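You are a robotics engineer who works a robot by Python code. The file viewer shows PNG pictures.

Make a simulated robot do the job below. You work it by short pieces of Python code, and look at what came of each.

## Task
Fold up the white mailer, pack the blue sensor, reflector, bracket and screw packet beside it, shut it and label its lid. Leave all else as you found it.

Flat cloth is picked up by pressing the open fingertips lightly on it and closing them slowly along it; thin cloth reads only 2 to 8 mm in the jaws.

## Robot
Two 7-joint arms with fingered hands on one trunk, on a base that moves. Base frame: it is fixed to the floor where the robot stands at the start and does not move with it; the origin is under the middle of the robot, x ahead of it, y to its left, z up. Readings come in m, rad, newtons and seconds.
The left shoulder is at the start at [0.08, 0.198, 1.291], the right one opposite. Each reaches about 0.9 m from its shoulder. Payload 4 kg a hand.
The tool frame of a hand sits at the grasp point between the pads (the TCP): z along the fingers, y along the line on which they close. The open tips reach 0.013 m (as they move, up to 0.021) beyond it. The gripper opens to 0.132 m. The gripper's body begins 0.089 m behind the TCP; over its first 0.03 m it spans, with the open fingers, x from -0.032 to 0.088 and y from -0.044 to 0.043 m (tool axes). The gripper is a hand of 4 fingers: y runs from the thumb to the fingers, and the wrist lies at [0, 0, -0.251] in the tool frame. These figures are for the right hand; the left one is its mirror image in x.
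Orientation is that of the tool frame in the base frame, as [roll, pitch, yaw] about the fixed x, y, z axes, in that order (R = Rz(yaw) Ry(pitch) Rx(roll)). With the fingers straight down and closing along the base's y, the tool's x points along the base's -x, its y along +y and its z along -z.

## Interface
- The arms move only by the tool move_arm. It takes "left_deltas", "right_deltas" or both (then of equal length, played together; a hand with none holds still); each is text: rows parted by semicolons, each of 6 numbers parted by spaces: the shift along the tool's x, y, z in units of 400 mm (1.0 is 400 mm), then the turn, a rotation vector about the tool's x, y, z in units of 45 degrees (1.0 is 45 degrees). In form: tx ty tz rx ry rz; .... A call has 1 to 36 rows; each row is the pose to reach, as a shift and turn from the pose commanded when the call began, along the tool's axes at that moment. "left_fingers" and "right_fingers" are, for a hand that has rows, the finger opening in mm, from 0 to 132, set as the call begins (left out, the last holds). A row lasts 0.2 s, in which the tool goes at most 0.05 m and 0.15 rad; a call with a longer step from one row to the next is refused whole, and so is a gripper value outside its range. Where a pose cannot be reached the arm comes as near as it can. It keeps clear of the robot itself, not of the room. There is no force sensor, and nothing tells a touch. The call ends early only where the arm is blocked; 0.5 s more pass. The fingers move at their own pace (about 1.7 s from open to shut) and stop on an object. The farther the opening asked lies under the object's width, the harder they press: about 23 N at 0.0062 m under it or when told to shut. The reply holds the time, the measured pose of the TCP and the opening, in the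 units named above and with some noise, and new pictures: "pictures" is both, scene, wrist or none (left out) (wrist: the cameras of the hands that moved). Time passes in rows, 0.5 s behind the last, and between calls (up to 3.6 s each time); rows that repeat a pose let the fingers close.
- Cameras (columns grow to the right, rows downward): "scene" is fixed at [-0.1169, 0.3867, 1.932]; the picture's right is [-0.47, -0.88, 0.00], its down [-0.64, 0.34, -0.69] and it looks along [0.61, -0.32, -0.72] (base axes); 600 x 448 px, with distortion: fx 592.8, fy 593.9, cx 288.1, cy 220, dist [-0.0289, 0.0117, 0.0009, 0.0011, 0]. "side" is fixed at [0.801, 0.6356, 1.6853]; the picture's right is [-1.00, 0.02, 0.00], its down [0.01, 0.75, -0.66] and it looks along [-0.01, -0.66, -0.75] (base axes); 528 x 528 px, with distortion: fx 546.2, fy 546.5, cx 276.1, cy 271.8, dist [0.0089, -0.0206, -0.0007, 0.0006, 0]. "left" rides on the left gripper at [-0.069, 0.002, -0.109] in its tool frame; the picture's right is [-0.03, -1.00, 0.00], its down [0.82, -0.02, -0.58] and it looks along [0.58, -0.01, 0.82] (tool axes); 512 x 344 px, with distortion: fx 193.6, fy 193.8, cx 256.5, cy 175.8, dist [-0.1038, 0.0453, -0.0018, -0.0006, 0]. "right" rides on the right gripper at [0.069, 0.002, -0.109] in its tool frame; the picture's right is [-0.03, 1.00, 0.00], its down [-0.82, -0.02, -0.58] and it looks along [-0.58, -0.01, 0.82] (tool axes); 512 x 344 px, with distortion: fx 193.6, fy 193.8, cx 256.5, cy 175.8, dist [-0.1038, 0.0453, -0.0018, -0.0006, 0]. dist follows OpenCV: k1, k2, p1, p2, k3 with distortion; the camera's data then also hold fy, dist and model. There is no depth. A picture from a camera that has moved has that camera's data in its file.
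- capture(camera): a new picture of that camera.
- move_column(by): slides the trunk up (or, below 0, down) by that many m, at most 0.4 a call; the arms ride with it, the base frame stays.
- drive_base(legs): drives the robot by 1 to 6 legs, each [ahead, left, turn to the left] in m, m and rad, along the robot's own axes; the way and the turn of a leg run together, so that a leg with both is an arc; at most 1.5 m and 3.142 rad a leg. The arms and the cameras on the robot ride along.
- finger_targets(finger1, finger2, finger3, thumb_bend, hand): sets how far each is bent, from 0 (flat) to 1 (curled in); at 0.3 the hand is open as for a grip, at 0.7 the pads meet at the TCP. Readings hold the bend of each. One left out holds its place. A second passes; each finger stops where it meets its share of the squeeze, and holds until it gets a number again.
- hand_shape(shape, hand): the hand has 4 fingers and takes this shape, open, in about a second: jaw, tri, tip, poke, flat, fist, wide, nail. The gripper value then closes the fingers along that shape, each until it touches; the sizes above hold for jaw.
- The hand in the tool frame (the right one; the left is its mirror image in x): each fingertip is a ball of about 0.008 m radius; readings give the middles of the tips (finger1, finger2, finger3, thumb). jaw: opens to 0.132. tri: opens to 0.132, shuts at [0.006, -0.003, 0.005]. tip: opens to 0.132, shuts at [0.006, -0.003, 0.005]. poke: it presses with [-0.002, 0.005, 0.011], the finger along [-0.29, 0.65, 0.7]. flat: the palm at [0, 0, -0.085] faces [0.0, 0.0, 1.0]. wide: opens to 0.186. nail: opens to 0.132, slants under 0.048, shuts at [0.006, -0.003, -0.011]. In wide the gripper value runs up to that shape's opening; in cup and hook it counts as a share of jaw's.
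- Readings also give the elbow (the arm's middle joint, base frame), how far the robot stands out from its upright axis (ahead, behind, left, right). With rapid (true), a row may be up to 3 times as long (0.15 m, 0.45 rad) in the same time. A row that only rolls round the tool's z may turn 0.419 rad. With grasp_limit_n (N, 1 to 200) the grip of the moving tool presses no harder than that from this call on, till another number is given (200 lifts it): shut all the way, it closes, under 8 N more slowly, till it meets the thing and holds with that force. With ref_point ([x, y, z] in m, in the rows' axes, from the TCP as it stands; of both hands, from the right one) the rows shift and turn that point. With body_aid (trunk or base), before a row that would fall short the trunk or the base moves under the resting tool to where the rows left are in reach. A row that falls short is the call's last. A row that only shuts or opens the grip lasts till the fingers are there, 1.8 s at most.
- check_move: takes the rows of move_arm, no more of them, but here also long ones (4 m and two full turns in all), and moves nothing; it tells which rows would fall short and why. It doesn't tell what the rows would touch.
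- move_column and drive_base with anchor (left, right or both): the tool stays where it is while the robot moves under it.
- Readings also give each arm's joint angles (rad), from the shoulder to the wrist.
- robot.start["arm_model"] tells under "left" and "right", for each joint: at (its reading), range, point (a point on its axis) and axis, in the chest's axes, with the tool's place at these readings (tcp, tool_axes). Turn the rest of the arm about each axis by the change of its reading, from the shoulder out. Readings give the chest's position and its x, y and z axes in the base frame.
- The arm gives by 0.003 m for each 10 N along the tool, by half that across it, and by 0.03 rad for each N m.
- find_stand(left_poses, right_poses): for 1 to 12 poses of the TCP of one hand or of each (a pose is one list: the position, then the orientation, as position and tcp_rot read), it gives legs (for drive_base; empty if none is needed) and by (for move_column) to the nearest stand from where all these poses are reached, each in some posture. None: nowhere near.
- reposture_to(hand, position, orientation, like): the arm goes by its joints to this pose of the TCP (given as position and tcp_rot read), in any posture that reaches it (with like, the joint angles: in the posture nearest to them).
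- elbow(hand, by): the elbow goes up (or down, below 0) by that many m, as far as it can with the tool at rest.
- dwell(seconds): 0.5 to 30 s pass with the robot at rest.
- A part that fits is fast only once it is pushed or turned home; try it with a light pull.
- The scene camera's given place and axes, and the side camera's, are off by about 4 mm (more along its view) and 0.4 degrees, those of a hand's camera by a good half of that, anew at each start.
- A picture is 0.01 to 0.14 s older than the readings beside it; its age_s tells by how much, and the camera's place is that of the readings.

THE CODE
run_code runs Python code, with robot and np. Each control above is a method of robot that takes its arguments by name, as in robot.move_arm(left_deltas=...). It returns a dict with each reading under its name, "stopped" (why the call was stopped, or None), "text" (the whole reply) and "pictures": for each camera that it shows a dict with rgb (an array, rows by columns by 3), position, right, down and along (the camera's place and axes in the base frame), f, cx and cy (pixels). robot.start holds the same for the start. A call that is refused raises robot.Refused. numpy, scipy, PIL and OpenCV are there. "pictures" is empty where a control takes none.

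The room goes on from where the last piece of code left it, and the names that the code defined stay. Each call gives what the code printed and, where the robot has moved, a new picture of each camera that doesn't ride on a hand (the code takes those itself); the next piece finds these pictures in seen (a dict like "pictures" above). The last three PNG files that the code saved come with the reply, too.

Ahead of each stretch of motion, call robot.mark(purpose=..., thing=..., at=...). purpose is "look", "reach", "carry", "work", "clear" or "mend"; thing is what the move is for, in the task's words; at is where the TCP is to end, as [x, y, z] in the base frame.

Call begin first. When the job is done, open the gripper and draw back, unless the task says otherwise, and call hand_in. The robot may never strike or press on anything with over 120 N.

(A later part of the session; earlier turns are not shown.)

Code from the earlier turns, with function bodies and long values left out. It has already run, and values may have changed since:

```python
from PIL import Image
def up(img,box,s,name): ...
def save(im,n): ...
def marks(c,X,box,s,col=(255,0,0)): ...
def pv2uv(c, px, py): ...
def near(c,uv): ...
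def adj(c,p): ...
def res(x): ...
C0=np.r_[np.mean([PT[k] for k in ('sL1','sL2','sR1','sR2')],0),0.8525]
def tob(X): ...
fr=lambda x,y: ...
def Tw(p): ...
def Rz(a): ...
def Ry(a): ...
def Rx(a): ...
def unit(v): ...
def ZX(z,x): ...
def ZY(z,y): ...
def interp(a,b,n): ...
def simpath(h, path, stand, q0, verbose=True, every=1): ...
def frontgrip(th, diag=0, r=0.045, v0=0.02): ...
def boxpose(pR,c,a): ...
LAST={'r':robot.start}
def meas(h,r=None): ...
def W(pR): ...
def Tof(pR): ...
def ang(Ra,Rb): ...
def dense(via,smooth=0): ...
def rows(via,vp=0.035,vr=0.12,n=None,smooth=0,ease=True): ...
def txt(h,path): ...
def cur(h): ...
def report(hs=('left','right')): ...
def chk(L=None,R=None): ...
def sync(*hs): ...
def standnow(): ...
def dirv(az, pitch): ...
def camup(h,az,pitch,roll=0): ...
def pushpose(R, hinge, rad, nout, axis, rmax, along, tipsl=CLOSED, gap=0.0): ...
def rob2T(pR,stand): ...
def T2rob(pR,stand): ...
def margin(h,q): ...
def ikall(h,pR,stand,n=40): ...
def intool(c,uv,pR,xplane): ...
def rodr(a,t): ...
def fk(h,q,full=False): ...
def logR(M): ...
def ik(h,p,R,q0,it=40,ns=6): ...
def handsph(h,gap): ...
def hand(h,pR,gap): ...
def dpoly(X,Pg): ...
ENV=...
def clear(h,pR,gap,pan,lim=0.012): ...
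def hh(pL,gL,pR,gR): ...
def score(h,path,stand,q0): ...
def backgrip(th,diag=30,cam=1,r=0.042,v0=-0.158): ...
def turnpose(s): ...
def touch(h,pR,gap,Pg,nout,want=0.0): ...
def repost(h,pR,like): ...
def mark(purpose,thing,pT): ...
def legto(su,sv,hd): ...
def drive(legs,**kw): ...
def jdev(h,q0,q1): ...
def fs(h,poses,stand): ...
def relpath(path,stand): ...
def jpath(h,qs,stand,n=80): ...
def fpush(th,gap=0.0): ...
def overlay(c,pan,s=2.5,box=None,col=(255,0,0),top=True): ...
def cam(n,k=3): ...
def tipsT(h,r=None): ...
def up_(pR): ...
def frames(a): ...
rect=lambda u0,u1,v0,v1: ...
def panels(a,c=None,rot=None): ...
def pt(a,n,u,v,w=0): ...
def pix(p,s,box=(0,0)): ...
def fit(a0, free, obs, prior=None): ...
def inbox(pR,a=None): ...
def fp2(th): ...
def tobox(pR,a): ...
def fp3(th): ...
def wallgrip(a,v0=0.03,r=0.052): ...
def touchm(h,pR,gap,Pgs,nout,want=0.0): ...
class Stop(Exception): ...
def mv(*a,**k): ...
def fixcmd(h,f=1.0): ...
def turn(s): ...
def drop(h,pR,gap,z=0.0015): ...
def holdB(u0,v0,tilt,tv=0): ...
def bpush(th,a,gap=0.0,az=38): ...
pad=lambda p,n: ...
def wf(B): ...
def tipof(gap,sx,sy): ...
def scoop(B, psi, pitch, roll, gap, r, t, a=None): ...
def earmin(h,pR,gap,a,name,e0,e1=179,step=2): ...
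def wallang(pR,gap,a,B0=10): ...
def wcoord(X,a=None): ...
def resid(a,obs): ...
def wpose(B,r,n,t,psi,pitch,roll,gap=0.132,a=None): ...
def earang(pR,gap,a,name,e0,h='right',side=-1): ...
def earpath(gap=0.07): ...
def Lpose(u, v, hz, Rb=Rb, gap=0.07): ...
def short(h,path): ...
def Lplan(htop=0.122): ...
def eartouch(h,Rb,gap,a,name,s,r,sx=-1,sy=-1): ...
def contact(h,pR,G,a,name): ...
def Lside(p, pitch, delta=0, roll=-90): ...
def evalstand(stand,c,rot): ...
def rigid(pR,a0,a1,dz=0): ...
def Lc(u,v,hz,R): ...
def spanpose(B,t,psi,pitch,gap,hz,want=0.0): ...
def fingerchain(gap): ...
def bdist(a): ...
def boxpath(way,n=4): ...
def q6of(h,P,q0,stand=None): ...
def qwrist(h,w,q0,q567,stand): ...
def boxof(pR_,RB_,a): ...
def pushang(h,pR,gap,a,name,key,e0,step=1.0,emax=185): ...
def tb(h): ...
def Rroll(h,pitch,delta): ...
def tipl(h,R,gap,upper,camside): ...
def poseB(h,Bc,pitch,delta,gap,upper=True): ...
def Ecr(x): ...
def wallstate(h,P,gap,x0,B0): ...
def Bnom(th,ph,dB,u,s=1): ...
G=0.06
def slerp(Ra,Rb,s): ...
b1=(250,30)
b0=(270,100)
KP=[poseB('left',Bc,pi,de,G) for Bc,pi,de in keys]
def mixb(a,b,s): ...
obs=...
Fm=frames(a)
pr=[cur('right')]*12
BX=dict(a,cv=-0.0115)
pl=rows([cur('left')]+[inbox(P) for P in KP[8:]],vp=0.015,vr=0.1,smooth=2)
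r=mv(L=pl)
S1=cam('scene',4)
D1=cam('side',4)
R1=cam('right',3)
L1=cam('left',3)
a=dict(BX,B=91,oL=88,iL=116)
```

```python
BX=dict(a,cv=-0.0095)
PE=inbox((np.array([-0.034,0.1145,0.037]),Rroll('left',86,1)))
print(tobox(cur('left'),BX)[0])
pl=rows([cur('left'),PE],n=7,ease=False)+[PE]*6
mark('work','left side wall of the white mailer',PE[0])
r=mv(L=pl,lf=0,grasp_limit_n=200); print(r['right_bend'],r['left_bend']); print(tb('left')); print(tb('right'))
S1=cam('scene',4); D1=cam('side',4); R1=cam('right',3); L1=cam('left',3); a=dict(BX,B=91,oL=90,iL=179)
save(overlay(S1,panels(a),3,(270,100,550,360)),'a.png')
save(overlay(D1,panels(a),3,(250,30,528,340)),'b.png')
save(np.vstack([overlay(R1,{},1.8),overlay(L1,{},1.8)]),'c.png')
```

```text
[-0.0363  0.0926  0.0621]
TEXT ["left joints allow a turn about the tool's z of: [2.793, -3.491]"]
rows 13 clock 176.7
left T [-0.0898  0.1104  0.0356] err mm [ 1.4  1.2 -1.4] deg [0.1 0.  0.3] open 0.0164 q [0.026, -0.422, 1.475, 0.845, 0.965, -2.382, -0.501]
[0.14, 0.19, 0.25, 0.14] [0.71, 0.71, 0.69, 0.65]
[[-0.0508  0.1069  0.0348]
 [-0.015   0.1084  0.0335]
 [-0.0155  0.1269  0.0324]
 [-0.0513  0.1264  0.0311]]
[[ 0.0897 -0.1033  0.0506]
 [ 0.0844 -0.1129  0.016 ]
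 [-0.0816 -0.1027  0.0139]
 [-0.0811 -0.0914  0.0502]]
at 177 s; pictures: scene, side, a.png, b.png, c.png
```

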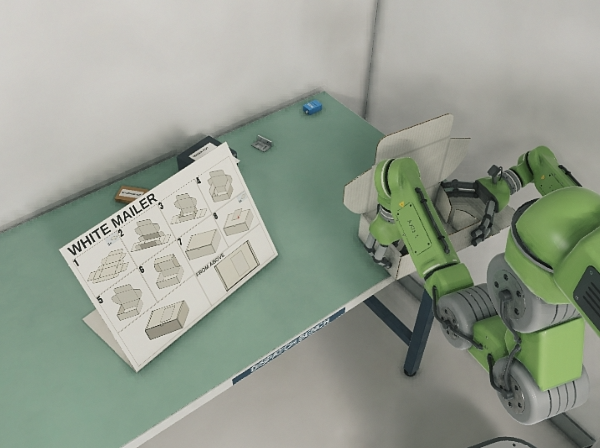

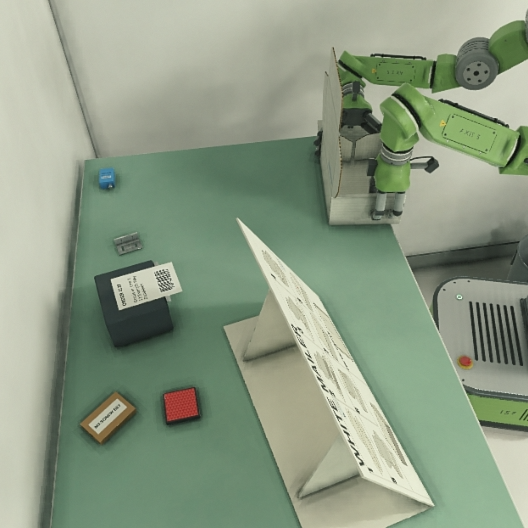

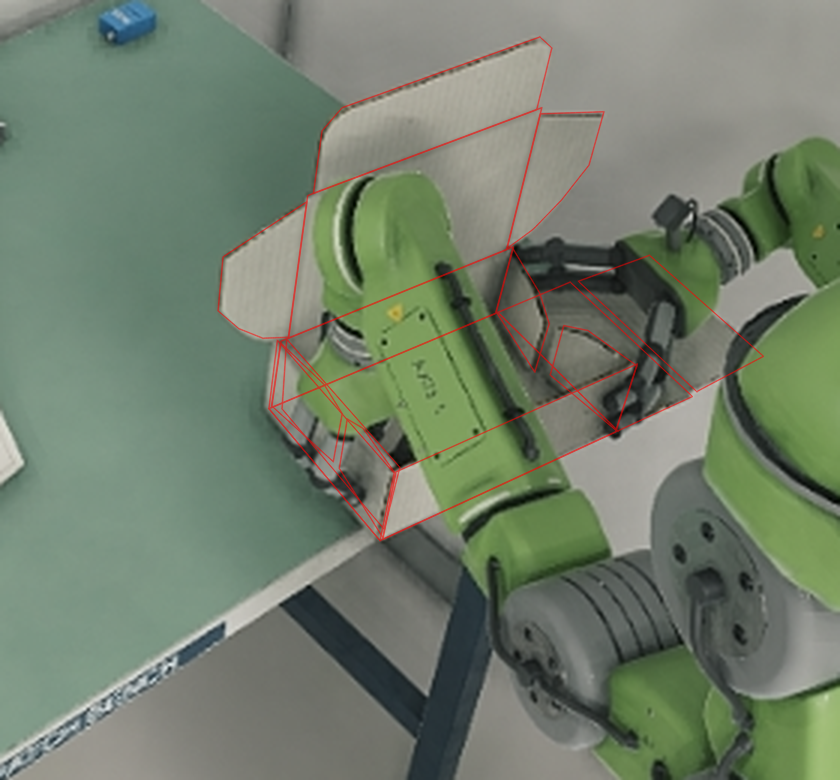

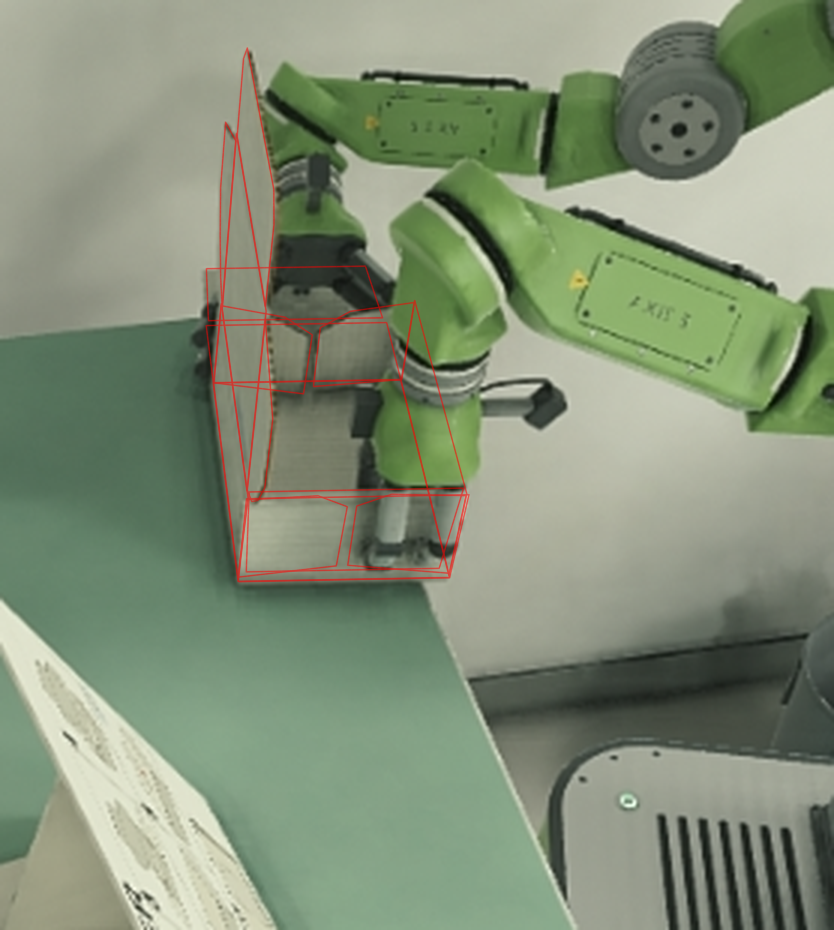

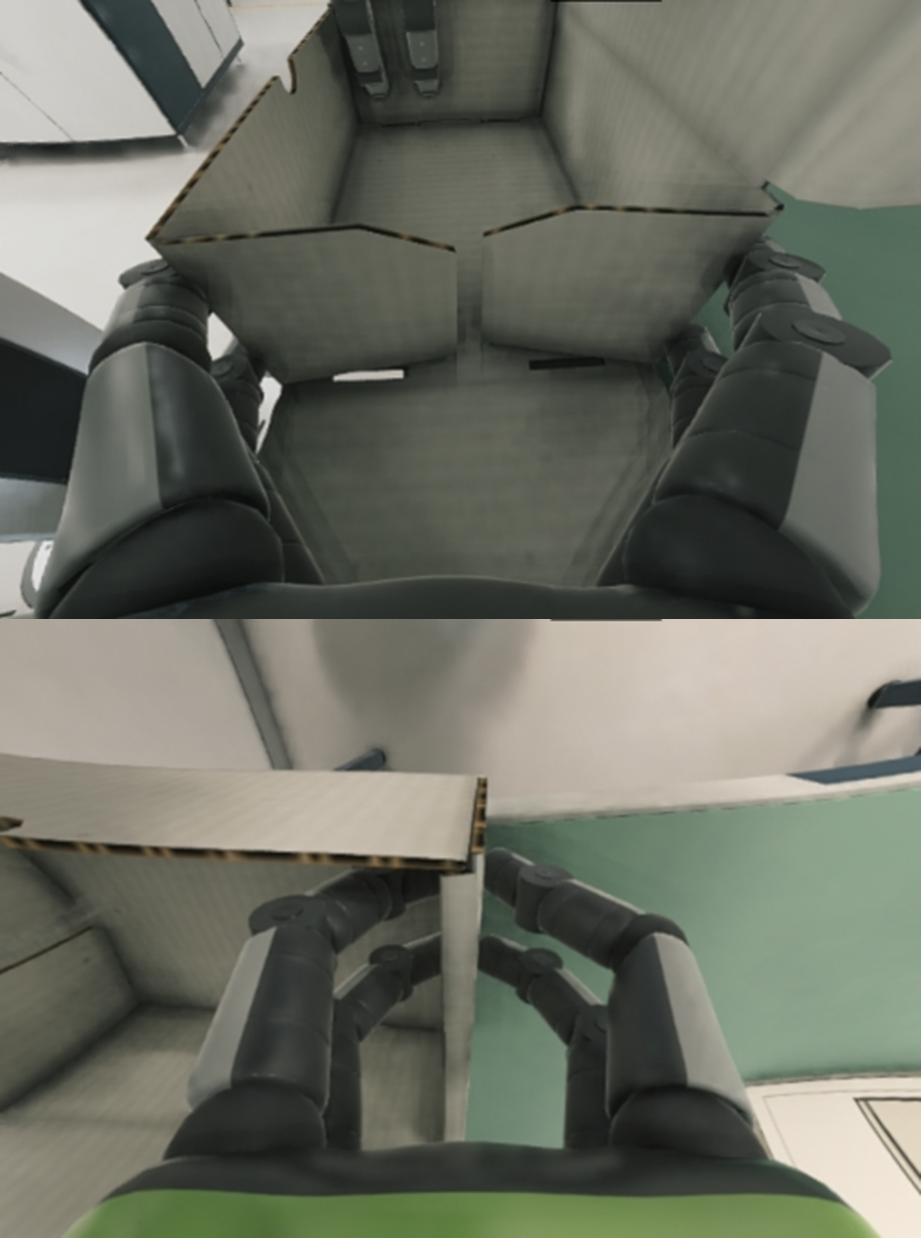

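```python
R1=cam('right',12); up(R1['rgb'],(170,20,330,100),6.5,'a.png'); print(LAST['r']['text'])
```

```text
clock: 176.7
left_position: [0.5599, -0.229, 0.8881]
left_tcp_rot: [3.073, -0.017, 0.012]
left_opening: 0.0164
left_shape: wide
left_bend: [0.71, 0.71, 0.69, 0.65]
left_fingertips: [[-0.0181, 0.0089, 0.0011], [0.0177, 0.0075, 0.0029], [0.0173, -0.0111, 0.0027], [-0.0185, -0.0108, 0.0035]]
left_joint angles: [0.026, -0.422, 1.475, 0.845, 0.965, -2.382, -0.501]
left_elbow: [0.2547, -0.1662, 1.0751]
right_position: [0.5929, -0.4455, 0.8848]
right_tcp_rot: [3.125, -1.259, 1.552]
right_opening: 0.1589
right_shape: wide
right_bend: [0.14, 0.19, 0.25, 0.14]
right_fingertips: [[0.0173, 0.0909, -0.0044], [-0.0186, 0.0858, -0.0031], [-0.0187, -0.0805, 0.0005], [0.0193, -0.0802, 0.0002]]
right_joint angles: [0.11, 0.461, 0.175, 0.878, 2.032, -2.229, 0.656]
right_elbow: [0.2931, -0.6006, 1.0184]
left joints allow a turn about the tool's z of: [2.793, -3.491]
trunk travel left (down, up): [-0.693, 0.147]
robot x, y, heading: [0.0485, -0.3404, -0.169]
stands out: [0.654, 0.275, 0.275, 0.311]
chest position: [0.0529, -0.338, 1.2822]
chest axes: [[0.9862, -0.1654, -0.0023], [0.1654, 0.9862, -0.0001], [0.0023, -0.0003, 1.0]]
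at 177 s; pictures: a.png
```

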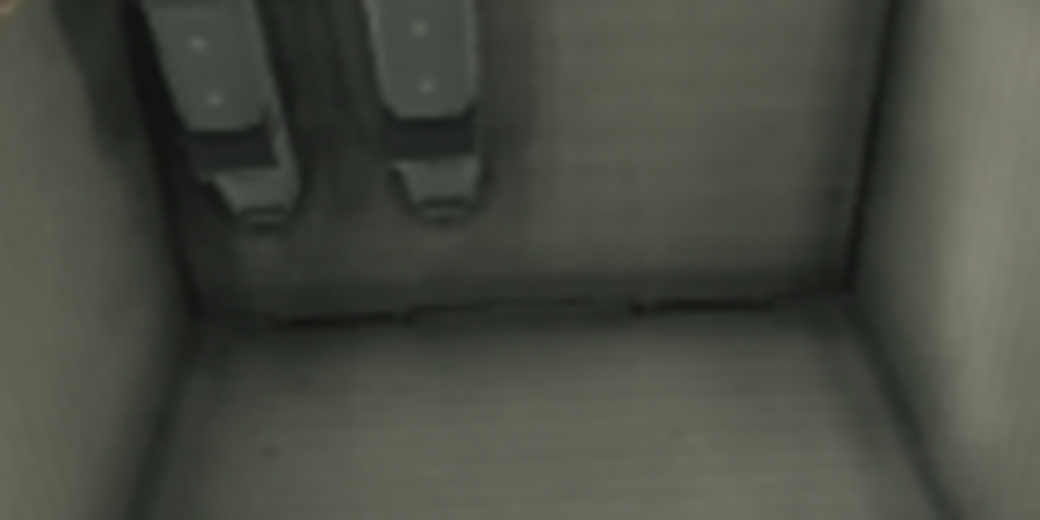

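```python
PD=(PE[0]+[0,0,-0.009],PE[1])
mark('work','left side wall of the white mailer',PD[0])
r=mv(L=interp(cur('left'),PD,3)+[PD]); print(r['left_bend'],r['left_fingertips']); print(tb('left'))
R2=cam('right',12); L2=cam('left',4)
im=np.vstack([np.array(Image.fromarray(c['rgb']).crop((170,30,330,90)).resize((1040,390),Image.LANCZOS)) for c in (R1,R2)]); save(np.clip(im.astype(float)*1.7,0,255).astype(np.uint8),'a.png')
im=np.hstack([np.array(Image.fromarray(c['rgb']).crop((190,70,330,300)).resize((560,920),Image.LANCZOS)) for c in (L1,L2)]); save(im,'b.png')
```

```text
TEXT ["left joints allow a turn about the tool's z of: [2.793, -3.665]"]
rows 4 clock 177.6
left T [-0.0893  0.1111  0.0352] err mm [1.9 1.8 7.2] deg [ 0.  -0.2  0.3] open 0.0175 q [0.028, -0.421, 1.463, 0.852, 0.956, -2.368, -0.513]
[0.71, 0.71, 0.7, 0.65] [[-0.0178, 0.0082, 0.0012], [0.018, 0.0082, 0.0023], [0.0186, -0.0099, 0.0025], [-0.0181, -0.0106, 0.0013]]
[[-0.0502  0.1083  0.0342]
 [-0.0144  0.1084  0.0338]
 [-0.0139  0.1265  0.0324]
 [-0.0506  0.127   0.0328]]
at 178 s; pictures: scene, side, a.png, b.png
```

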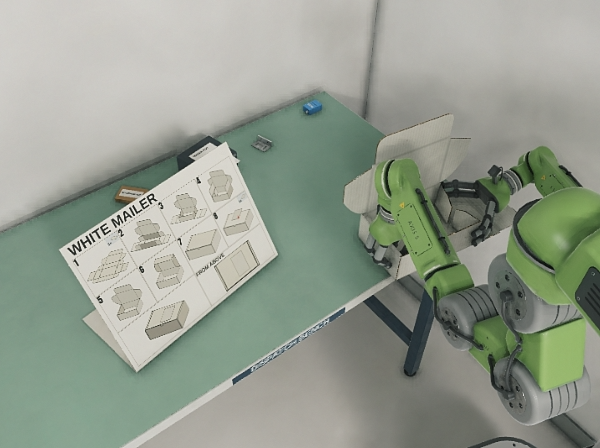

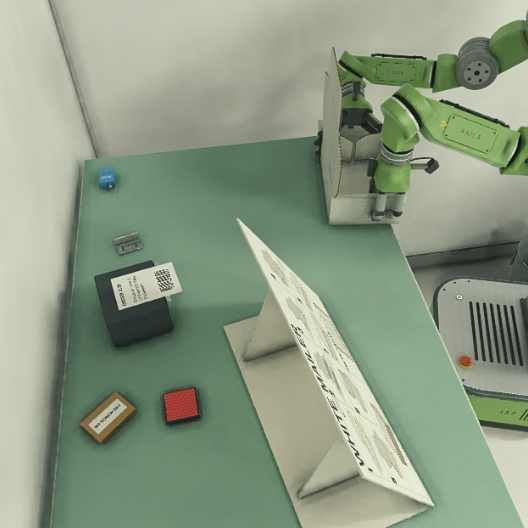

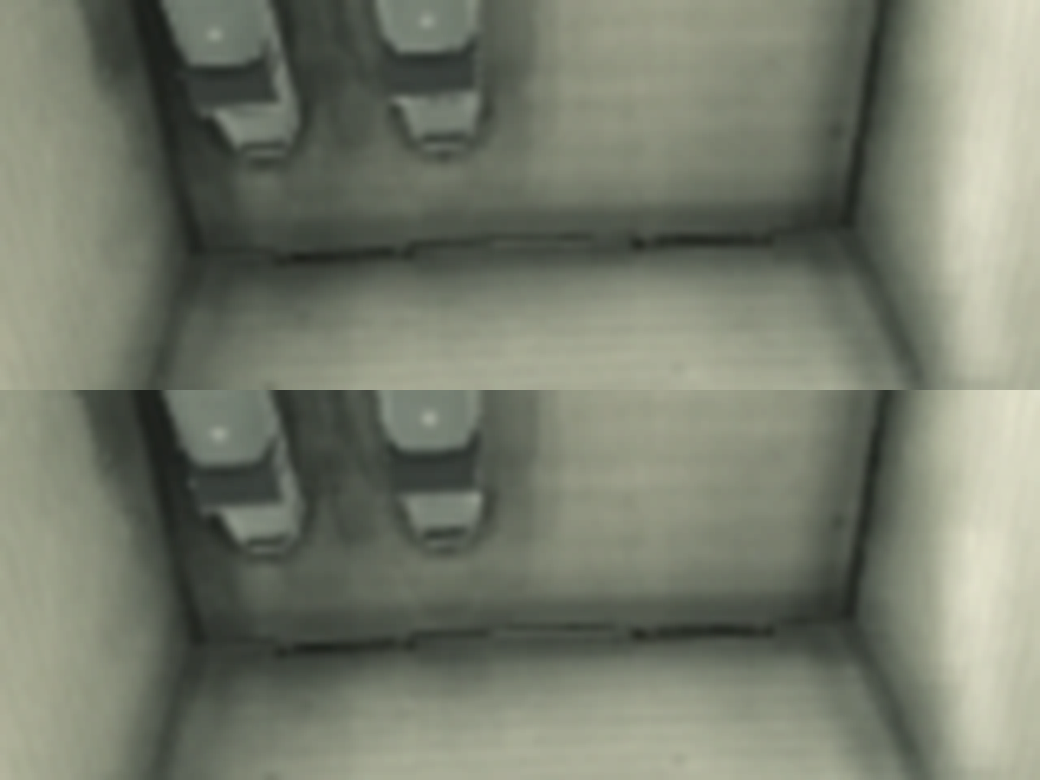

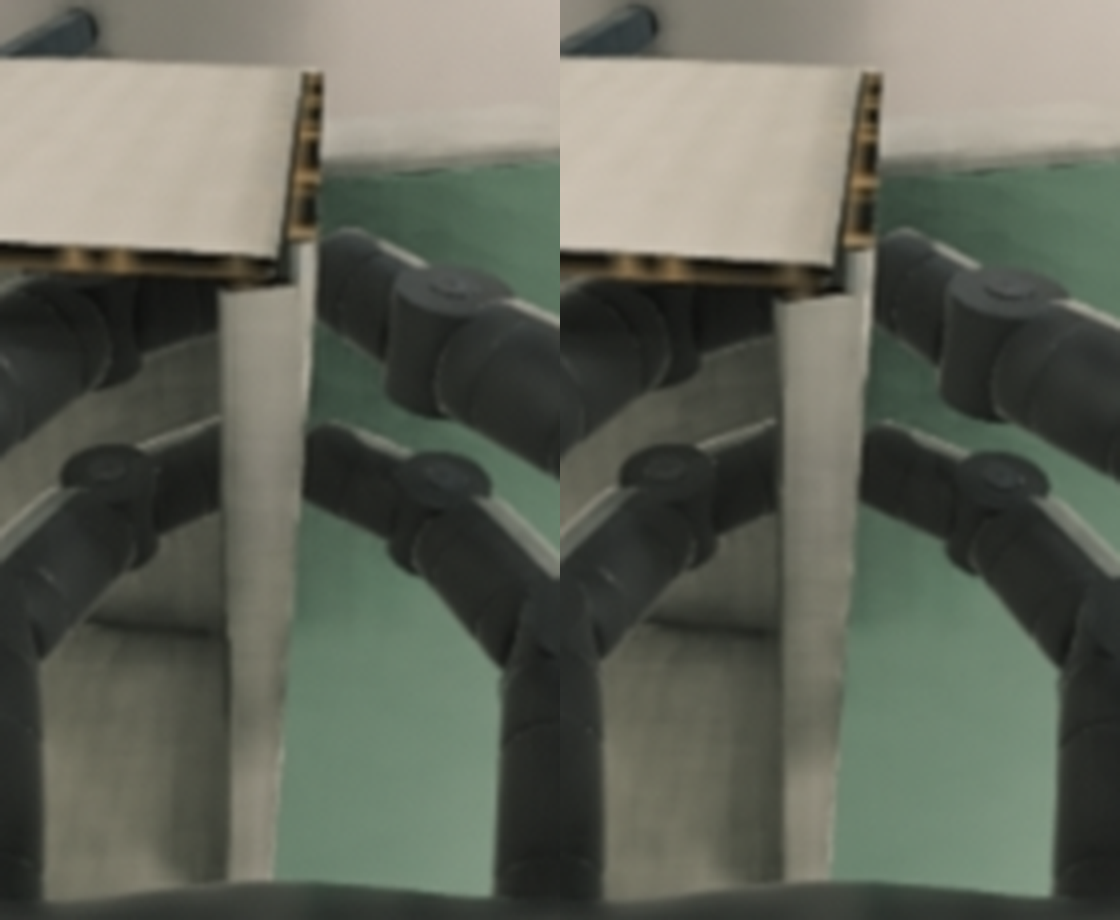

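```python
BX=dict(BX,cv=-0.0085,oL=90,iL=180,eFL=90,eBL=90,B=90,F=90)
LB=tobox((PE[0]+[0,0,-0.0015],PE[1]),BX)
BQ=dict(BX,cu=-0.005,cv=0.06,rot=-35)
def keysR(uc,dl):
    K=[(np.array([uc,-0.250,-0.036]),15,dl)]+[(Bnom(th,ph,dB,uc,-1),pi,de*dl/25) for th,ph,dB,pi,de in [(8,6,0.046,15,25),(20,16,0.046,15,25),(32,28,0.047,15,25),(45,42,0.048,15,25),(57,55,0.049,15,25),(70,66,0.048,25,22),(82,78,0.045,38,18),(90,90,0.045,50,14),(90,104,0.050,62,10),(90,116,0.057,73,6)]]
    return [poseB('right',Bc,pi,de,G) for Bc,pi,de in K]
KQ=keysR(-0.04,15); print(np.round(KQ[0][1],2),np.round(KQ[0][0],3))
def armpts(h,q,st): return fk(h,q,True)[2]@Rz(st[2]).T+[st[0],st[1],st[3]-C0[2]]
cR=cur('right'); F0=inbox(KQ[0],BQ); ST=standnow(); qR=np.array(LAST['r']['right_joint angles'])
viaR=[cR,(cR[0]+[-0.002,-0.012,0.022],cR[1]),(np.array([-0.135,-0.125,0.075]),slerp(cR[1],F0[1],0.2)),inbox((np.array([-0.105,-0.262,0.055]),KQ[0][1]),BQ),inbox((KQ[0][0]+[-0.085,-0.035,0.02],KQ[0][1]),BQ),inbox((KQ[0][0]+[-0.045,-0.02,-0.002],KQ[0][1]),BQ)]
viaR[3]=(viaR[3][0],slerp(cR[1],F0[1],0.75))
pr=[cR]*2+rows(viaR,vp=0.033,vr=0.12,smooth=4); n=len(pr)
viaB=[inbox(LB,BX),inbox(LB,dict(BX,cu=BX['cu']+0.012,cv=BX['cv']+0.035,rot=-12)),inbox(LB,BQ)]
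pl=interp(cur('left'),viaB[0],3)+rows(viaB,n=9,smooth=3); pl+=[pl[-1]]*(n-len(pl))
q=qR
for i in range(n):
    b=boxof(pl[i],LB,BX); b['dz']=0; q,_=simpath('right',[pr[i]],ST,q,verbose=False); P_=armpts('right',q,ST)
    print(i,np.round(pr[i][0],3),clear('right',pr[i],0.186,panels(b),0.02),'wr',np.round(P_[5],2),'wall %.3f'%dpoly(P_[3:6],ENV['wall']).min(),np.round(q,2),clear('left',pl[i],0.01,{},0.06)[1:],bdist(b)[0])
print(robot.check_move(left_deltas=txt('left',[W(x) for x in pl]),right_deltas=txt('right',[W(x) for x in pr]))['text'][:200])
simpath('right',[inbox(P,BQ) for P in KQ]+[inbox((np.array([-0.022,-0.1145,0.036]),Rroll('right',86,1)),BQ)],ST,q)
```

```text
[[-0.97  0.    0.26]
 [ 0.25  0.26  0.93]
 [-0.07  0.97 -0.25]] [-0.024 -0.269 -0.07 ]
0 [-0.099 -0.107  0.032] ['F/fing 5', 'B/dist 7', 'lid/fing 20', 'eFR/fing 5', 'eBR/dist 7', 'dR/fing 16', 'oR/fing 16', 'table/tip 13'] wr [-0.15 -0.34  0.11] wall 0.105 [ 0.11  0.45  0.2   0.85  2.02 -2.21  0.64] ['tfront/tip 19'] 0.184
1 [-0.099 -0.107  0.032] ['F/fing 5', 'B/dist 7', 'lid/fing 20', 'eFR/fing 5', 'eBR/dist 7', 'dR/fing 16', 'oR/fing 16', 'table/tip 13'] wr [-0.15 -0.34  0.11] wall 0.105 [ 0.11  0.44  0.23  0.83  2.02 -2.21  0.63] ['tfront/tip 21'] 0.184
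2 [-0.1   -0.114  0.046] ['F/fing 11', 'B/dist 11', 'lid/dist 16', 'eFR/fing 11', 'eBR/dist 11', 'dR/fing 6'] wr [-0.15 -0.35  0.12] wall 0.098 [ 0.12  0.41  0.29  0.84  2.05 -2.25  0.69] ['tfront/tip 24'] 0.184
3 [-0.113 -0.121  0.061] ['B/tip 17', 'lid/tip 19', 'eBR/tip 18', 'dR/dist -5'] wr [-0.17 -0.35  0.15] wall 0.095 [ 0.14  0.3   0.38  0.96  2.06 -2.28  0.7 ] ['tfront/tip 24'] 0.175
4 [-0.125 -0.123  0.069] ['dR/tip -1'] wr [-0.2  -0.35  0.16] wall 0.097 [ 0.16  0.19  0.45  1.08  2.05 -2.28  0.66] ['tfront/tip 27'] 0.158
5 [-0.139 -0.124  0.074] ['dR/tip 16'] wr [-0.22 -0.34  0.17] wall 0.101 [ 0.18  0.09  0.5   1.19  2.03 -2.27  0.59] ['tfront/tip 34'] 0.145
6 [-0.153 -0.12   0.072] [] wr [-0.25 -0.33  0.17] wall 0.111 [ 0.19 -0.01  0.52  1.3   1.99 -2.22  0.48] ['tfront/tip 47'] 0.137
7 [-0.168 -0.116  0.069] [] wr [-0.27 -0.32  0.17] wall 0.120 [ 0.2  -0.1   0.54  1.4   1.95 -2.18  0.36] [] 0.133
8 [-0.183 -0.111  0.066] [] wr [-0.3  -0.31  0.17] wall 0.130 [ 0.21 -0.19  0.54  1.5   1.9  -2.12  0.23] [] 0.13
9 [-0.197 -0.107  0.063] [] wr [-0.32 -0.3   0.16] wall 0.140 [ 0.22 -0.28  0.53  1.59  1.87 -2.07  0.09] [] 0.131
10 [-0.212 -0.103  0.061] [] wr [-0.35 -0.29  0.16] wall 0.149 [ 0.24 -0.36  0.52  1.68  1.83 -2.01 -0.06] [] 0.127
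11 [-0.226 -0.099  0.058] [] wr [-0.37 -0.28  0.15] wall 0.159 [ 0.26 -0.43  0.5   1.76  1.81 -1.95 -0.23] [] 0.122
12 [-0.24  -0.096  0.052] [] wr [-0.4  -0.27  0.14] wall 0.167 [ 0.29 -0.5   0.47  1.81  1.8  -1.89 -0.41] [] 0.122
13 [-0.249 -0.103  0.026] [] wr [-0.42 -0.27  0.11] wall 0.164 [ 0.34 -0.51  0.4   1.78  1.8  -1.83 -0.65] [] 0.122
14 [-0.257 -0.112 -0.004] [] wr [-0.43 -0.27  0.07] wall 0.160 [ 0.39 -0.5   0.34  1.72  1.83 -1.8  -0.89] [] 0.122
15 [-0.264 -0.122 -0.034] [] wr [-0.45 -0.28  0.03] wall 0.155 [ 0.45 -0.47  0.29  1.62  1.86 -1.79 -1.13] [] 0.122
16 [-0.252 -0.131 -0.059] [] wr [-0.44 -0.29  0.  ] wall 0.148 [ 0.45 -0.4   0.26  1.5   1.87 -1.74 -1.3 ] [] 0.122
17 [-0.236 -0.135 -0.068] [] wr [-0.42 -0.29 -0.  ] wall 0.145 [ 0.41 -0.35  0.27  1.42  1.86 -1.68 -1.33] [] 0.122
18 [-0.227 -0.137 -0.072] ['iR/dist 19'] wr [-0.42 -0.29 -0.01] wall 0.143 [ 0.4  -0.33  0.28  1.37  1.86 -1.66 -1.36] [] 0.122
every row is in reach
left fingertips at the last pose, as now bent (base frame): [[0.65, -0.144, 0.887], [0.682, -0.159, 0.887], [0.69, -0.143, 0.886], [0.657, -0.127, 0.885]]
right fingertips at the
0 [-0.179 -0.147 -0.07 ] e0.0000 [ 0.31 -0.21  0.28  1.25  1.83 -1.55 -1.37] elb [-0.59 -0.12  0.1 ] wr [-0.37 -0.3  -0.01]
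1 [-0.179 -0.147 -0.02 ] e0.0000 [ 0.31 -0.3   0.39  1.39  1.81 -1.6  -1.2 ] elb [-0.6  -0.12  0.11] wr [-0.37 -0.3   0.04]
2 [-0.174 -0.139  0.016] e0.0000 [ 0.28 -0.35  0.45  1.48  1.78 -1.6  -1.09] elb [-0.61 -0.11  0.11] wr [-0.36 -0.29  0.08]
3 [-0.162 -0.123  0.049] e0.0000 [ 0.21 -0.38  0.51  1.56  1.73 -1.55 -0.99] elb [-0.61 -0.11  0.11] wr [-0.35 -0.28  0.11]
4 [-0.144 -0.096  0.076] e0.0000 [ 0.11 -0.39  0.54  1.61  1.64 -1.45 -0.91] elb [-0.61 -0.11  0.11] wr [-0.33 -0.25  0.14]
5 [-0.123 -0.066  0.088] e0.0000 [-0.01 -0.37  0.55  1.62  1.54 -1.34 -0.87] elb [-0.6  -0.12  0.12] wr [-0.31 -0.22  0.15]
6 [-0.104 -0.041  0.091] e0.0000 [-0.13 -0.32  0.64  1.6   1.31 -1.41 -0.65] elb [-0.57 -0.12  0.12] wr [-0.28 -0.19  0.19]
7 [-0.09  -0.022  0.084] e0.0000 [-0.25 -0.22  0.72  1.52  1.13 -1.61 -0.41] elb [-0.53 -0.12  0.14] wr [-0.24 -0.15  0.24]
8 [-0.082 -0.01   0.075] e0.0000 [-0.34 -0.1   0.76  1.4   1.03 -1.82 -0.24] elb [-0.49 -0.12  0.15] wr [-0.2  -0.12  0.27]
9 [-0.08  -0.007  0.069] e0.0000 [-0.42  0.02  0.8   1.25  1.   -2.05 -0.09] elb [-0.45 -0.11  0.17] wr [-0.17 -0.09  0.29]
10 [-0.077 -0.004  0.061] e0.0000 [-0.48  0.16  0.8   1.07  0.97 -2.22  0.03] elb [-0.42 -0.09  0.2 ] wr [-0.13 -0.06  0.3 ]
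11 [-0.089 -0.021  0.036] e0.0000 [-0.52  0.28  0.77  0.88  0.93 -2.37  0.1 ] elb [-0.4  -0.08  0.22] wr [-0.1  -0.03  0.29]
at 178 s; pictures: scene, side
```

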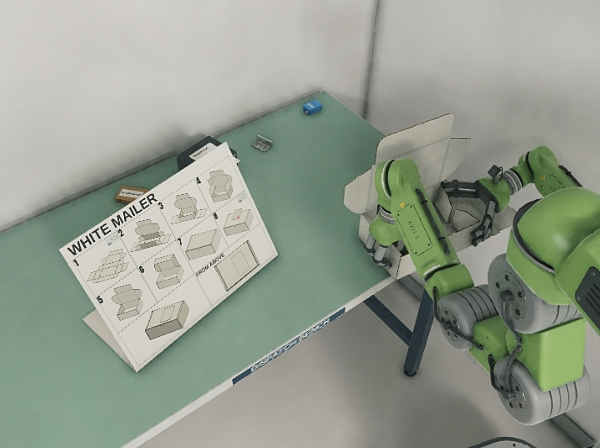

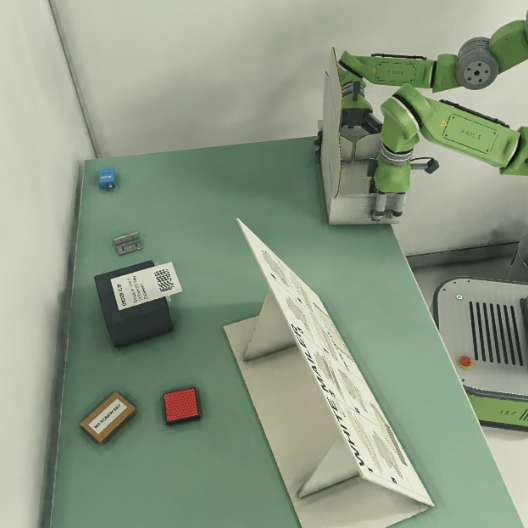

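```python
viaR=[cR,(cR[0]+[-0.005,-0.028,0.008],cR[1]),(np.array([-0.135,-0.135,0.056]),slerp(cR[1],F0[1],0.15)),(np.array([-0.165,-0.125,0.062]),slerp(cR[1],F0[1],0.38))]
pr=[cR]*3+rows(viaR,vp=0.018,vr=0.11,smooth=3); n=len(pr)
viaB=[inbox(LB,BX),inbox(LB,dict(BX,cu=BX['cu']+0.008,cv=BX['cv']+0.038,rot=-11)),inbox(LB,BQ)]
pl=interp(cur('left'),viaB[0],3)+rows(viaB,n=10,smooth=3); n=max(n,len(pl)); pl+=[pl[-1]]*(n-len(pl)); pr+=[pr[-1]]*(n-len(pr))
for i in range(n):
    b=boxof(pl[i],LB,BX); b['dz']=0; print(i,np.round(pr[i][0],3),clear('right',pr[i],0.186,panels(b),0.018))
viaR2=[pr[-1],(inbox((np.array([-0.105,-0.262,0.055]),KQ[0][1]),BQ)[0],slerp(cR[1],F0[1],0.78)),inbox((KQ[0][0]+[-0.085,-0.035,0.02],KQ[0][1]),BQ),inbox((KQ[0][0]+[-0.045,-0.02,-0.002],KQ[0][1]),BQ)]
pr2=rows(viaR2,vp=0.03,vr=0.12,smooth=4)
for i,P in enumerate(pr2): g=max(0.06,0.186-0.0156*i); print(i,np.round(P[0],3),round(g,3),clear('right',P,g,panels(BQ),0.018))
```

```text
0 [-0.099 -0.107  0.032] ['F/fing 5', 'B/dist 7', 'eFR/fing 5', 'eBR/dist 7', 'dR/fing 16', 'oR/fing 16', 'table/tip 13']
1 [-0.099 -0.107  0.032] ['F/fing 5', 'B/dist 7', 'eFR/fing 5', 'eBR/dist 7', 'dR/fing 16', 'oR/fing 16', 'table/tip 13']
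2 [-0.099 -0.107  0.032] ['F/fing 5', 'B/dist 7', 'eFR/fing 5', 'eBR/dist 7', 'dR/fing 16', 'oR/fing 16', 'table/tip 13']
3 [-0.1   -0.115  0.035] ['F/dist 17', 'B/dist 17', 'eFR/dist 17', 'eBR/dist 17', 'oR/fing 18', 'table/tip 16']
4 [-0.104 -0.13   0.039] []
5 [-0.116 -0.135  0.046] []
6 [-0.13  -0.135  0.053] []
7 [-0.14  -0.133  0.057] []
8 [-0.149 -0.13   0.059] []
9 [-0.157 -0.128  0.06 ] []
10 [-0.162 -0.126  0.061] ['iR/fing 16']
11 [-0.165 -0.125  0.062] ['iR/dist 15']
12 [-0.165 -0.125  0.062] ['iR/dist 14']
0 [-0.172 -0.122  0.061] 0.186 ['iR/dist 18']
1 [-0.187 -0.116  0.06 ] 0.17 []
2 [-0.201 -0.11   0.059] 0.155 []
3 [-0.216 -0.105  0.057] 0.139 []
4 [-0.231 -0.099  0.056] 0.124 []
5 [-0.244 -0.098  0.045] 0.108 []
6 [-0.251 -0.106  0.017] 0.092 []
7 [-0.258 -0.114 -0.011] 0.077 []
8 [-0.265 -0.123 -0.038] 0.061 ['iR/tip 9']
9 [-0.25  -0.131 -0.06 ] 0.06 ['iR/dist 13']
10 [-0.235 -0.135 -0.068] 0.06 ['iR/dist 17']
11 [-0.227 -0.137 -0.072] 0.06 []
at 178 s; pictures: none, as the robot has not moved
```

```python
viaR[-1]=(np.array([-0.17,-0.124,0.068]),viaR[-1][1])
pr=[cR]*3+rows(viaR,vp=0.018,vr=0.11,n=10,smooth=3)
t=robot.check_move(left_deltas=txt('left',[W(x) for x in pl]),right_deltas=txt('right',[W(x) for x in pr]))['text']; print(t[:100])
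mark('carry','white mailer',pl[-1][0])
r=mv(L=pl,R=pr,rf=186,grasp_limit_n=200)
BX=dict(BQ)
S1=cam('scene',4); D1=cam('side',4); R1=cam('right',3); L1=cam('left',3); a=BX
save(overlay(S1,panels(a),3,(270,100,550,360)),'a.png')
save(overlay(D1,panels(a),3,(220,30,500,300)),'b.png')
save(np.vstack([overlay(R1,panels(a),1.8),overlay(L1,panels(a),1.8)]),'c.png')
```

```text
every row is in reach
left fingertips at the last pose, as now bent (base frame): [[0.65, -0.144, 0.
TEXT ["left joints allow a turn about the tool's z of: [2.269, -4.363]", "right joints allow a turn about the tool's z of: [3.142, -3.316]"]
rows 13 clock 181.4
left T [0.034  0.1727 0.0362] err mm [1.6 0.3 0.7] deg [0.  0.  0.2] open 0.0173 q [0.223, 0.211, 1.023, 0.6, 0.942, -2.34, -1.162]
right T [-0.1704 -0.1238  0.0691] err mm [-0.4  0.2  1.1] deg [ 0.2  0.1 -0.1] open 0.1831 q [0.225, -0.033, 0.386, 1.513, 1.983, -2.22, 0.398]
at 181 s; pictures: scene, side, a.png, b.png, c.png
```

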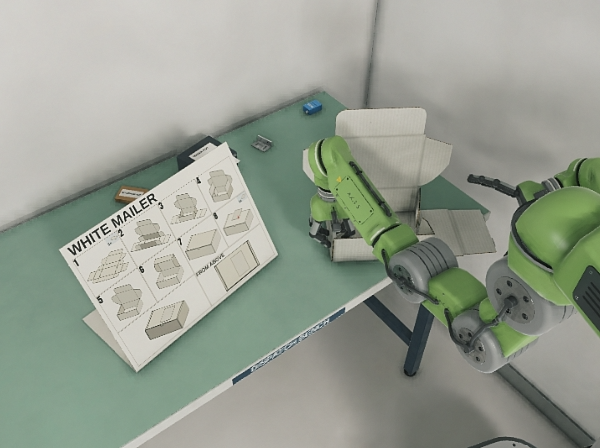

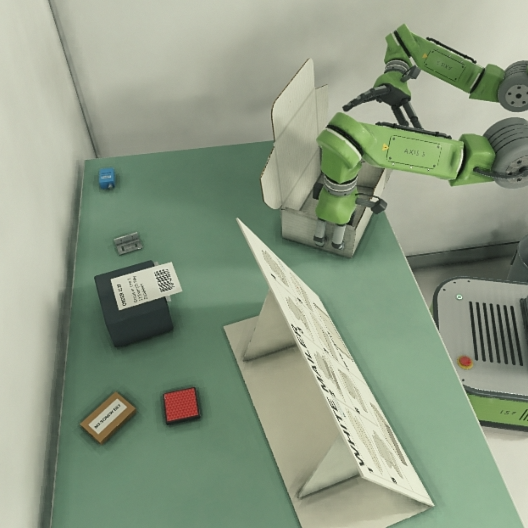

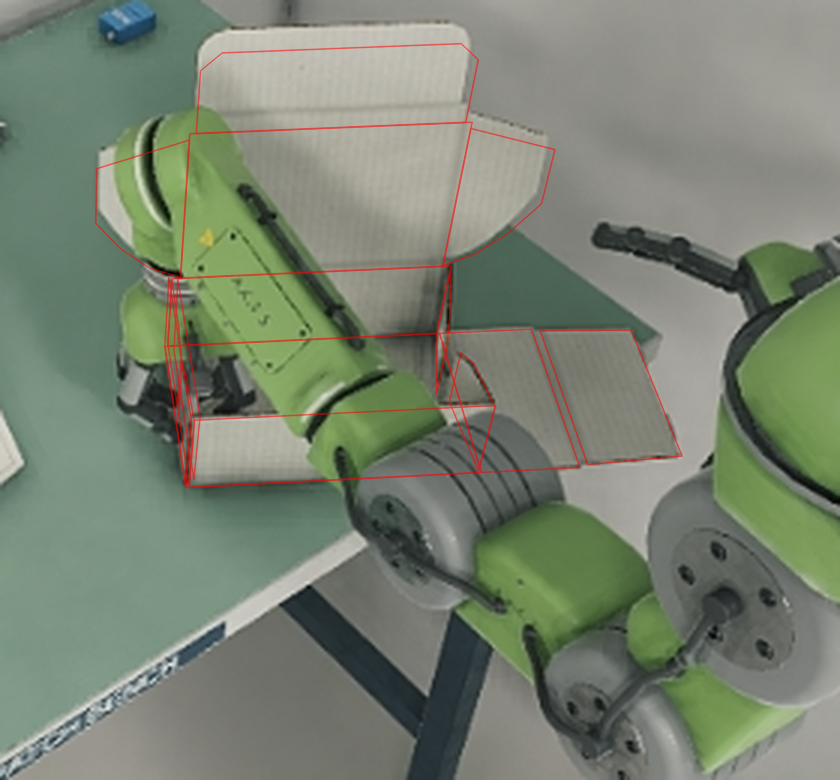

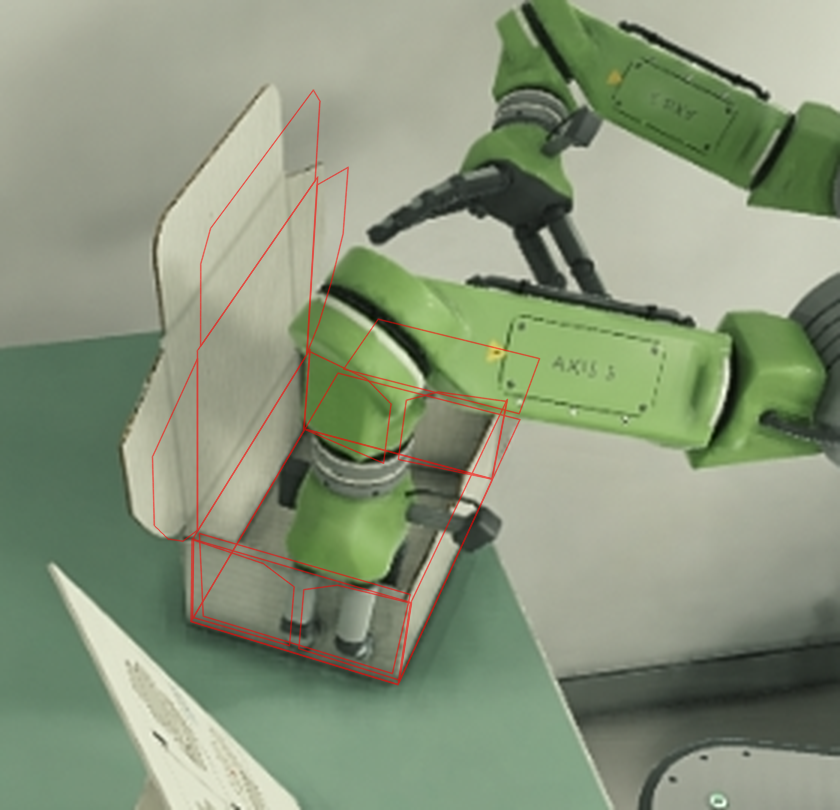

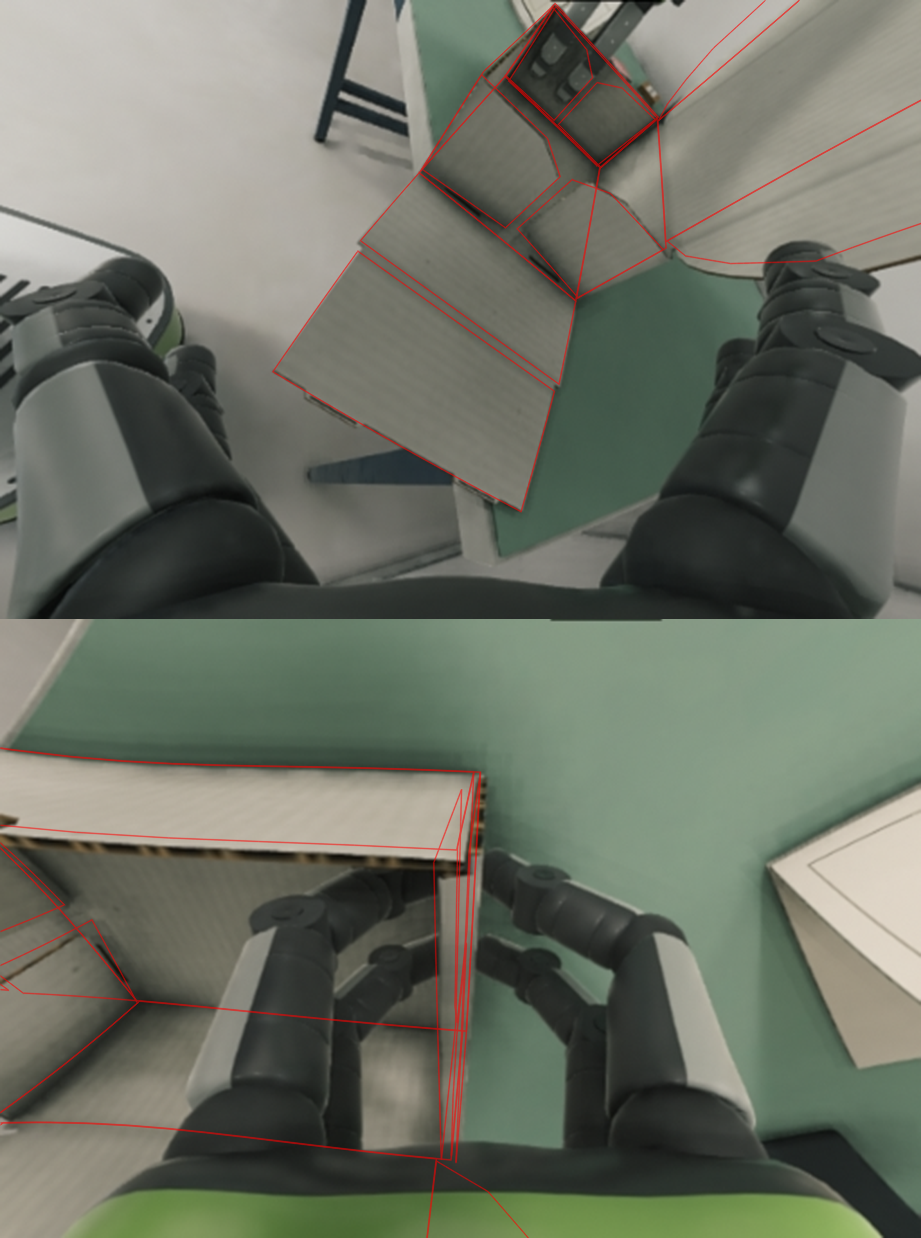

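```python
b1=(220,30);b0=(270,100)
obs=[(R1,pix((273,372),1.8),'iR',(-0.071,-0.282)),(R1,pix((522,511),1.8),'iR',(0.071,-0.282)),(R1,pix((358,242),1.8),'oR',(-0.0775,-0.197)),(R1,pix((560,385),1.8),'oR',(0.0775,-0.197)),(R1,pix((577,298),1.8),'base',(0.0775,-0.1175)),(R1,pix((422,171),1.8),'base',(-0.0775,-0.1175)),
(S1,pix((632,327),3,b0),'iR',(0.071,-0.282)),(S1,pix((681,455),3,b0),'iR',(-0.071,-0.282)),(S1,pix((188,486),3,b0),'base',(-0.0775,0.1175)),(D1,pix((399,684),3,b1),'base',(-0.0775,0.1175)),(D1,pix((189,622),3,b1),'base',(0.0775,0.1175)),(L1,pix((482,773-619),1.8),'base',(-0.0775,0.1175)),
(S1,pix((330,26),3,b0),'tuck',(0.377,0.08),(0.377,-0.08)),(D1,pix((215,150),3,b1),'tuck',(0.377,0.08),(0.377,-0.08)),(S1,pix((400,107),3,b0),'lid',(0.304,0.08),(0.304,-0.08)),(D1,pix((220,268),3,b1),'lid',(0.304,0.08),(0.304,-0.08)),
(R1,pix((668,255),1.8),'B',(0.156,-0.115)),(R1,pix((626,202),1.8),'eBR',(0.151,-0.166)),(R1,pix((577,181),1.8),'eBR',(0.138,-0.189)),(R1,pix((484,76),1.8),'F',(-0.156,-0.115)),(R1,pix((546,141),1.8),'eFR',(-0.151,-0.166)),(R1,pix((558,177),1.8),'eFR',(-0.138,-0.189)),
(L1,pix((466,868-619),1.8),'F',(-0.156,0.115)),(L1,pix((200,851-619),1.8),'F',(-0.156,0.1),(-0.156,-0.1)),(S1,pix((452,262),3,b0),'B',(0.156,-0.115)),(S1,pix((438,326),3,b0),'eBR',(0.138,-0.189))]
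a=fit(dict(BX,B=85),['cu','cv','rot','B','F','lid','eBR','eFR'],obs); print([(x[0],float(x[2])) for x in resid(a,obs)])
up(R1['rgb'],(220,20,420,200),5,'a.png')
```

```text
{'cu': (-0.0044, 0.0005), 'cv': (0.0597, 0.0005), 'rot': (-35.0517, 0.1579), 'B': (85.3398, 0.5942), 'F': (91.5444, 0.7066), 'lid': (-2.0793, 0.9292), 'eBR': (103.5313, 1.5989), 'eFR': (98.4244, 2.342)} rms 0.89 max 3.22
[('iR', 0.3), ('iR', 0.5), ('oR', 1.8), ('oR', 0.9), ('base', 2.5), ('base', 2.2), ('iR', 2.3), ('iR', 0.3), ('base', 2.3), ('base', 1.8), ('base', 1.0), ('base', 0.8), ('tuck', 0.3), ('tuck', 1.1), ('lid', 0.2), ('lid', 1.4), ('B', 2.1), ('eBR', 4.8), ('eBR', 4.9), ('F', 1.7), ('eFR', 1.7), ('eFR', 1.4), ('F', 2.2), ('F', 0.0), ('B', 3.1), ('eBR', 8.6)]
at 181 s; pictures: a.png
```

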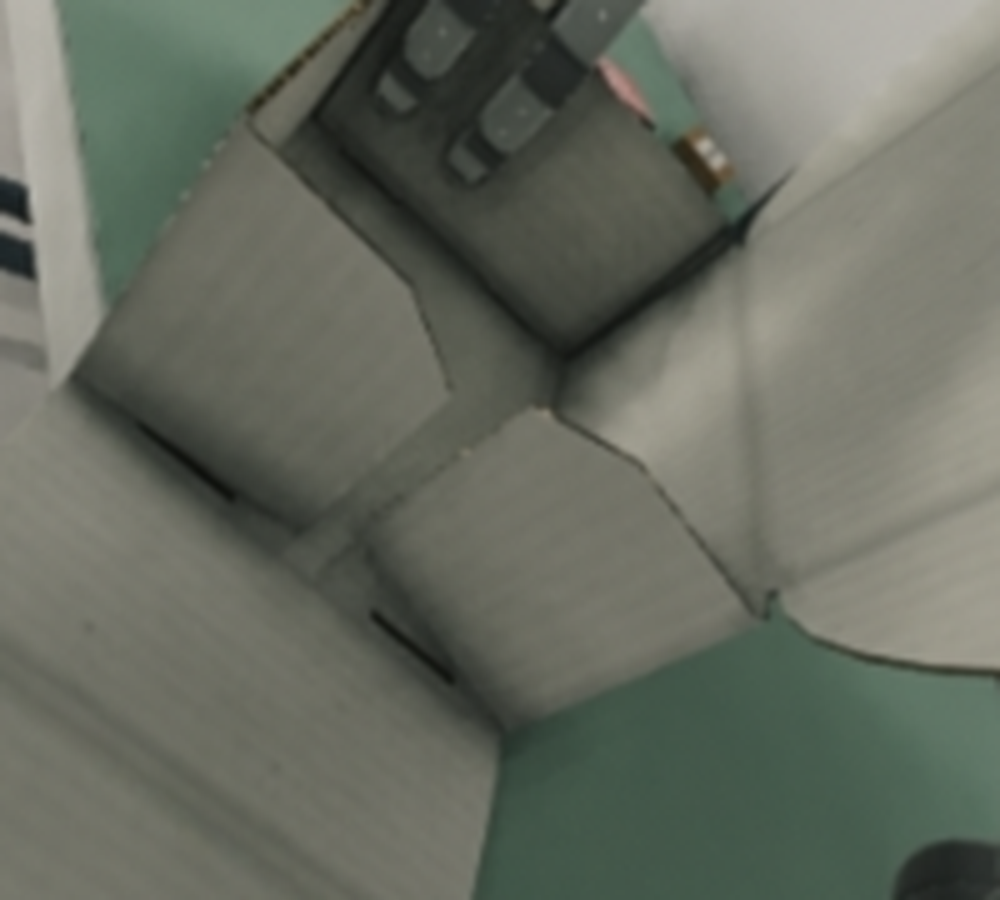

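```python
BX.update({k:a[k] for k in ['cu','cv','rot','B','F','lid','eBR','eFR']})
K0=KQ[0]
viaR2=[cur('right'),(inbox((np.array([-0.115,-0.266,0.055]),K0[1]))[0],slerp(cR[1],F0[1],0.78)),inbox((K0[0]+[-0.092,-0.04,0.02],K0[1])),inbox((K0[0]+[-0.05,-0.02,-0.004],K0[1])),inbox((K0[0]+[-0.008,-0.004,-0.001],K0[1]))]
pa=rows(viaR2,vp=0.03,vr=0.12,smooth=3,ease=False)
pb=rows([viaR2[-1],inbox((K0[0]+[0,0,0.012],K0[1]))]+[inbox(P) for P in KQ[1:7]],vp=0.022,smooth=2,ease=False)
pr=pa+pb; print(len(pa),len(pb))
for i,P in enumerate(pa): g=max(0.06,0.186-0.0156*i); print(i,np.round(P[0],3),round(g,3),clear('right',P,g,panels(BX),0.015))
print([clear('right',P,G,{},0.025) for P in pb])
LH=(cur('left')[0]+[0,0,-0.006],cur('left')[1]); pl=interp(cur('left'),LH,3)
t=short('right',pr); print(t)
if t.startswith('every'):
    mark('work','right side wall of the white mailer',pr[-1][0])
    r=mv(L=pl,R=pr,rf=60); print(r['right_bend']); print(tb('right'))
    S1=cam('scene',4); D1=cam('side',4); R1=cam('right',3); L1=cam('left',3); a=dict(BX,oR=84,iR=35)
    save(overlay(S1,panels(a),3,(270,100,550,360)),'a.png')
    save(overlay(D1,panels(a),3,(220,30,500,300)),'b.png')
    save(np.vstack([overlay(R1,panels(a),1.8),overlay(L1,panels(a),1.8)]),'c.png')
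```

```text
12 11
0 [-0.186 -0.118  0.065] 0.186 []
1 [-0.201 -0.112  0.063] 0.17 []
2 [-0.217 -0.105  0.06 ] 0.155 []
3 [-0.233 -0.099  0.058] 0.139 []
4 [-0.248 -0.094  0.055] 0.124 []
5 [-0.257 -0.1    0.03 ] 0.108 []
6 [-0.264 -0.109  0.002] 0.092 []
7 [-0.271 -0.118 -0.025] 0.077 []
8 [-0.27  -0.127 -0.052] 0.061 []
9 [-0.245 -0.132 -0.067] 0.06 []
10 [-0.216 -0.138 -0.073] 0.06 []
11 [-0.187 -0.145 -0.071] 0.06 ['iR/fing 9']
[[], [], [], [], [], [], [], [], [], [], []]
every row is in reach
TEXT ["left joints allow a turn about the tool's z of: [2.094, -4.363]", "right joints allow a turn about the tool's z of: [3.665, -2.443]"]
rows 23 clock 186.4
left T [0.0356 0.1744 0.0331] err mm [3.2 2.  3.6] deg [-1.2  0.4  0.1] open 0.0165 q [0.236, 0.22, 1.009, 0.593, 0.955, -2.33, -1.176]
right T [-0.1037 -0.0408  0.0925] err mm [0.  0.  1.5] deg [ 0.1 -0.1  0.1] open 0.0595 q [-0.126, -0.173, 0.363, 1.796, 1.309, -1.457, -0.579]
[0.53, 0.52, 0.52, 0.52]
[[-0.0401 -0.1155  0.1206]
 [-0.0048 -0.1223  0.1271]
 [-0.0043 -0.1547  0.0586]
 [-0.0393 -0.1467  0.0546]]
at 186 s; pictures: scene, side, a.png, b.png, c.png
```

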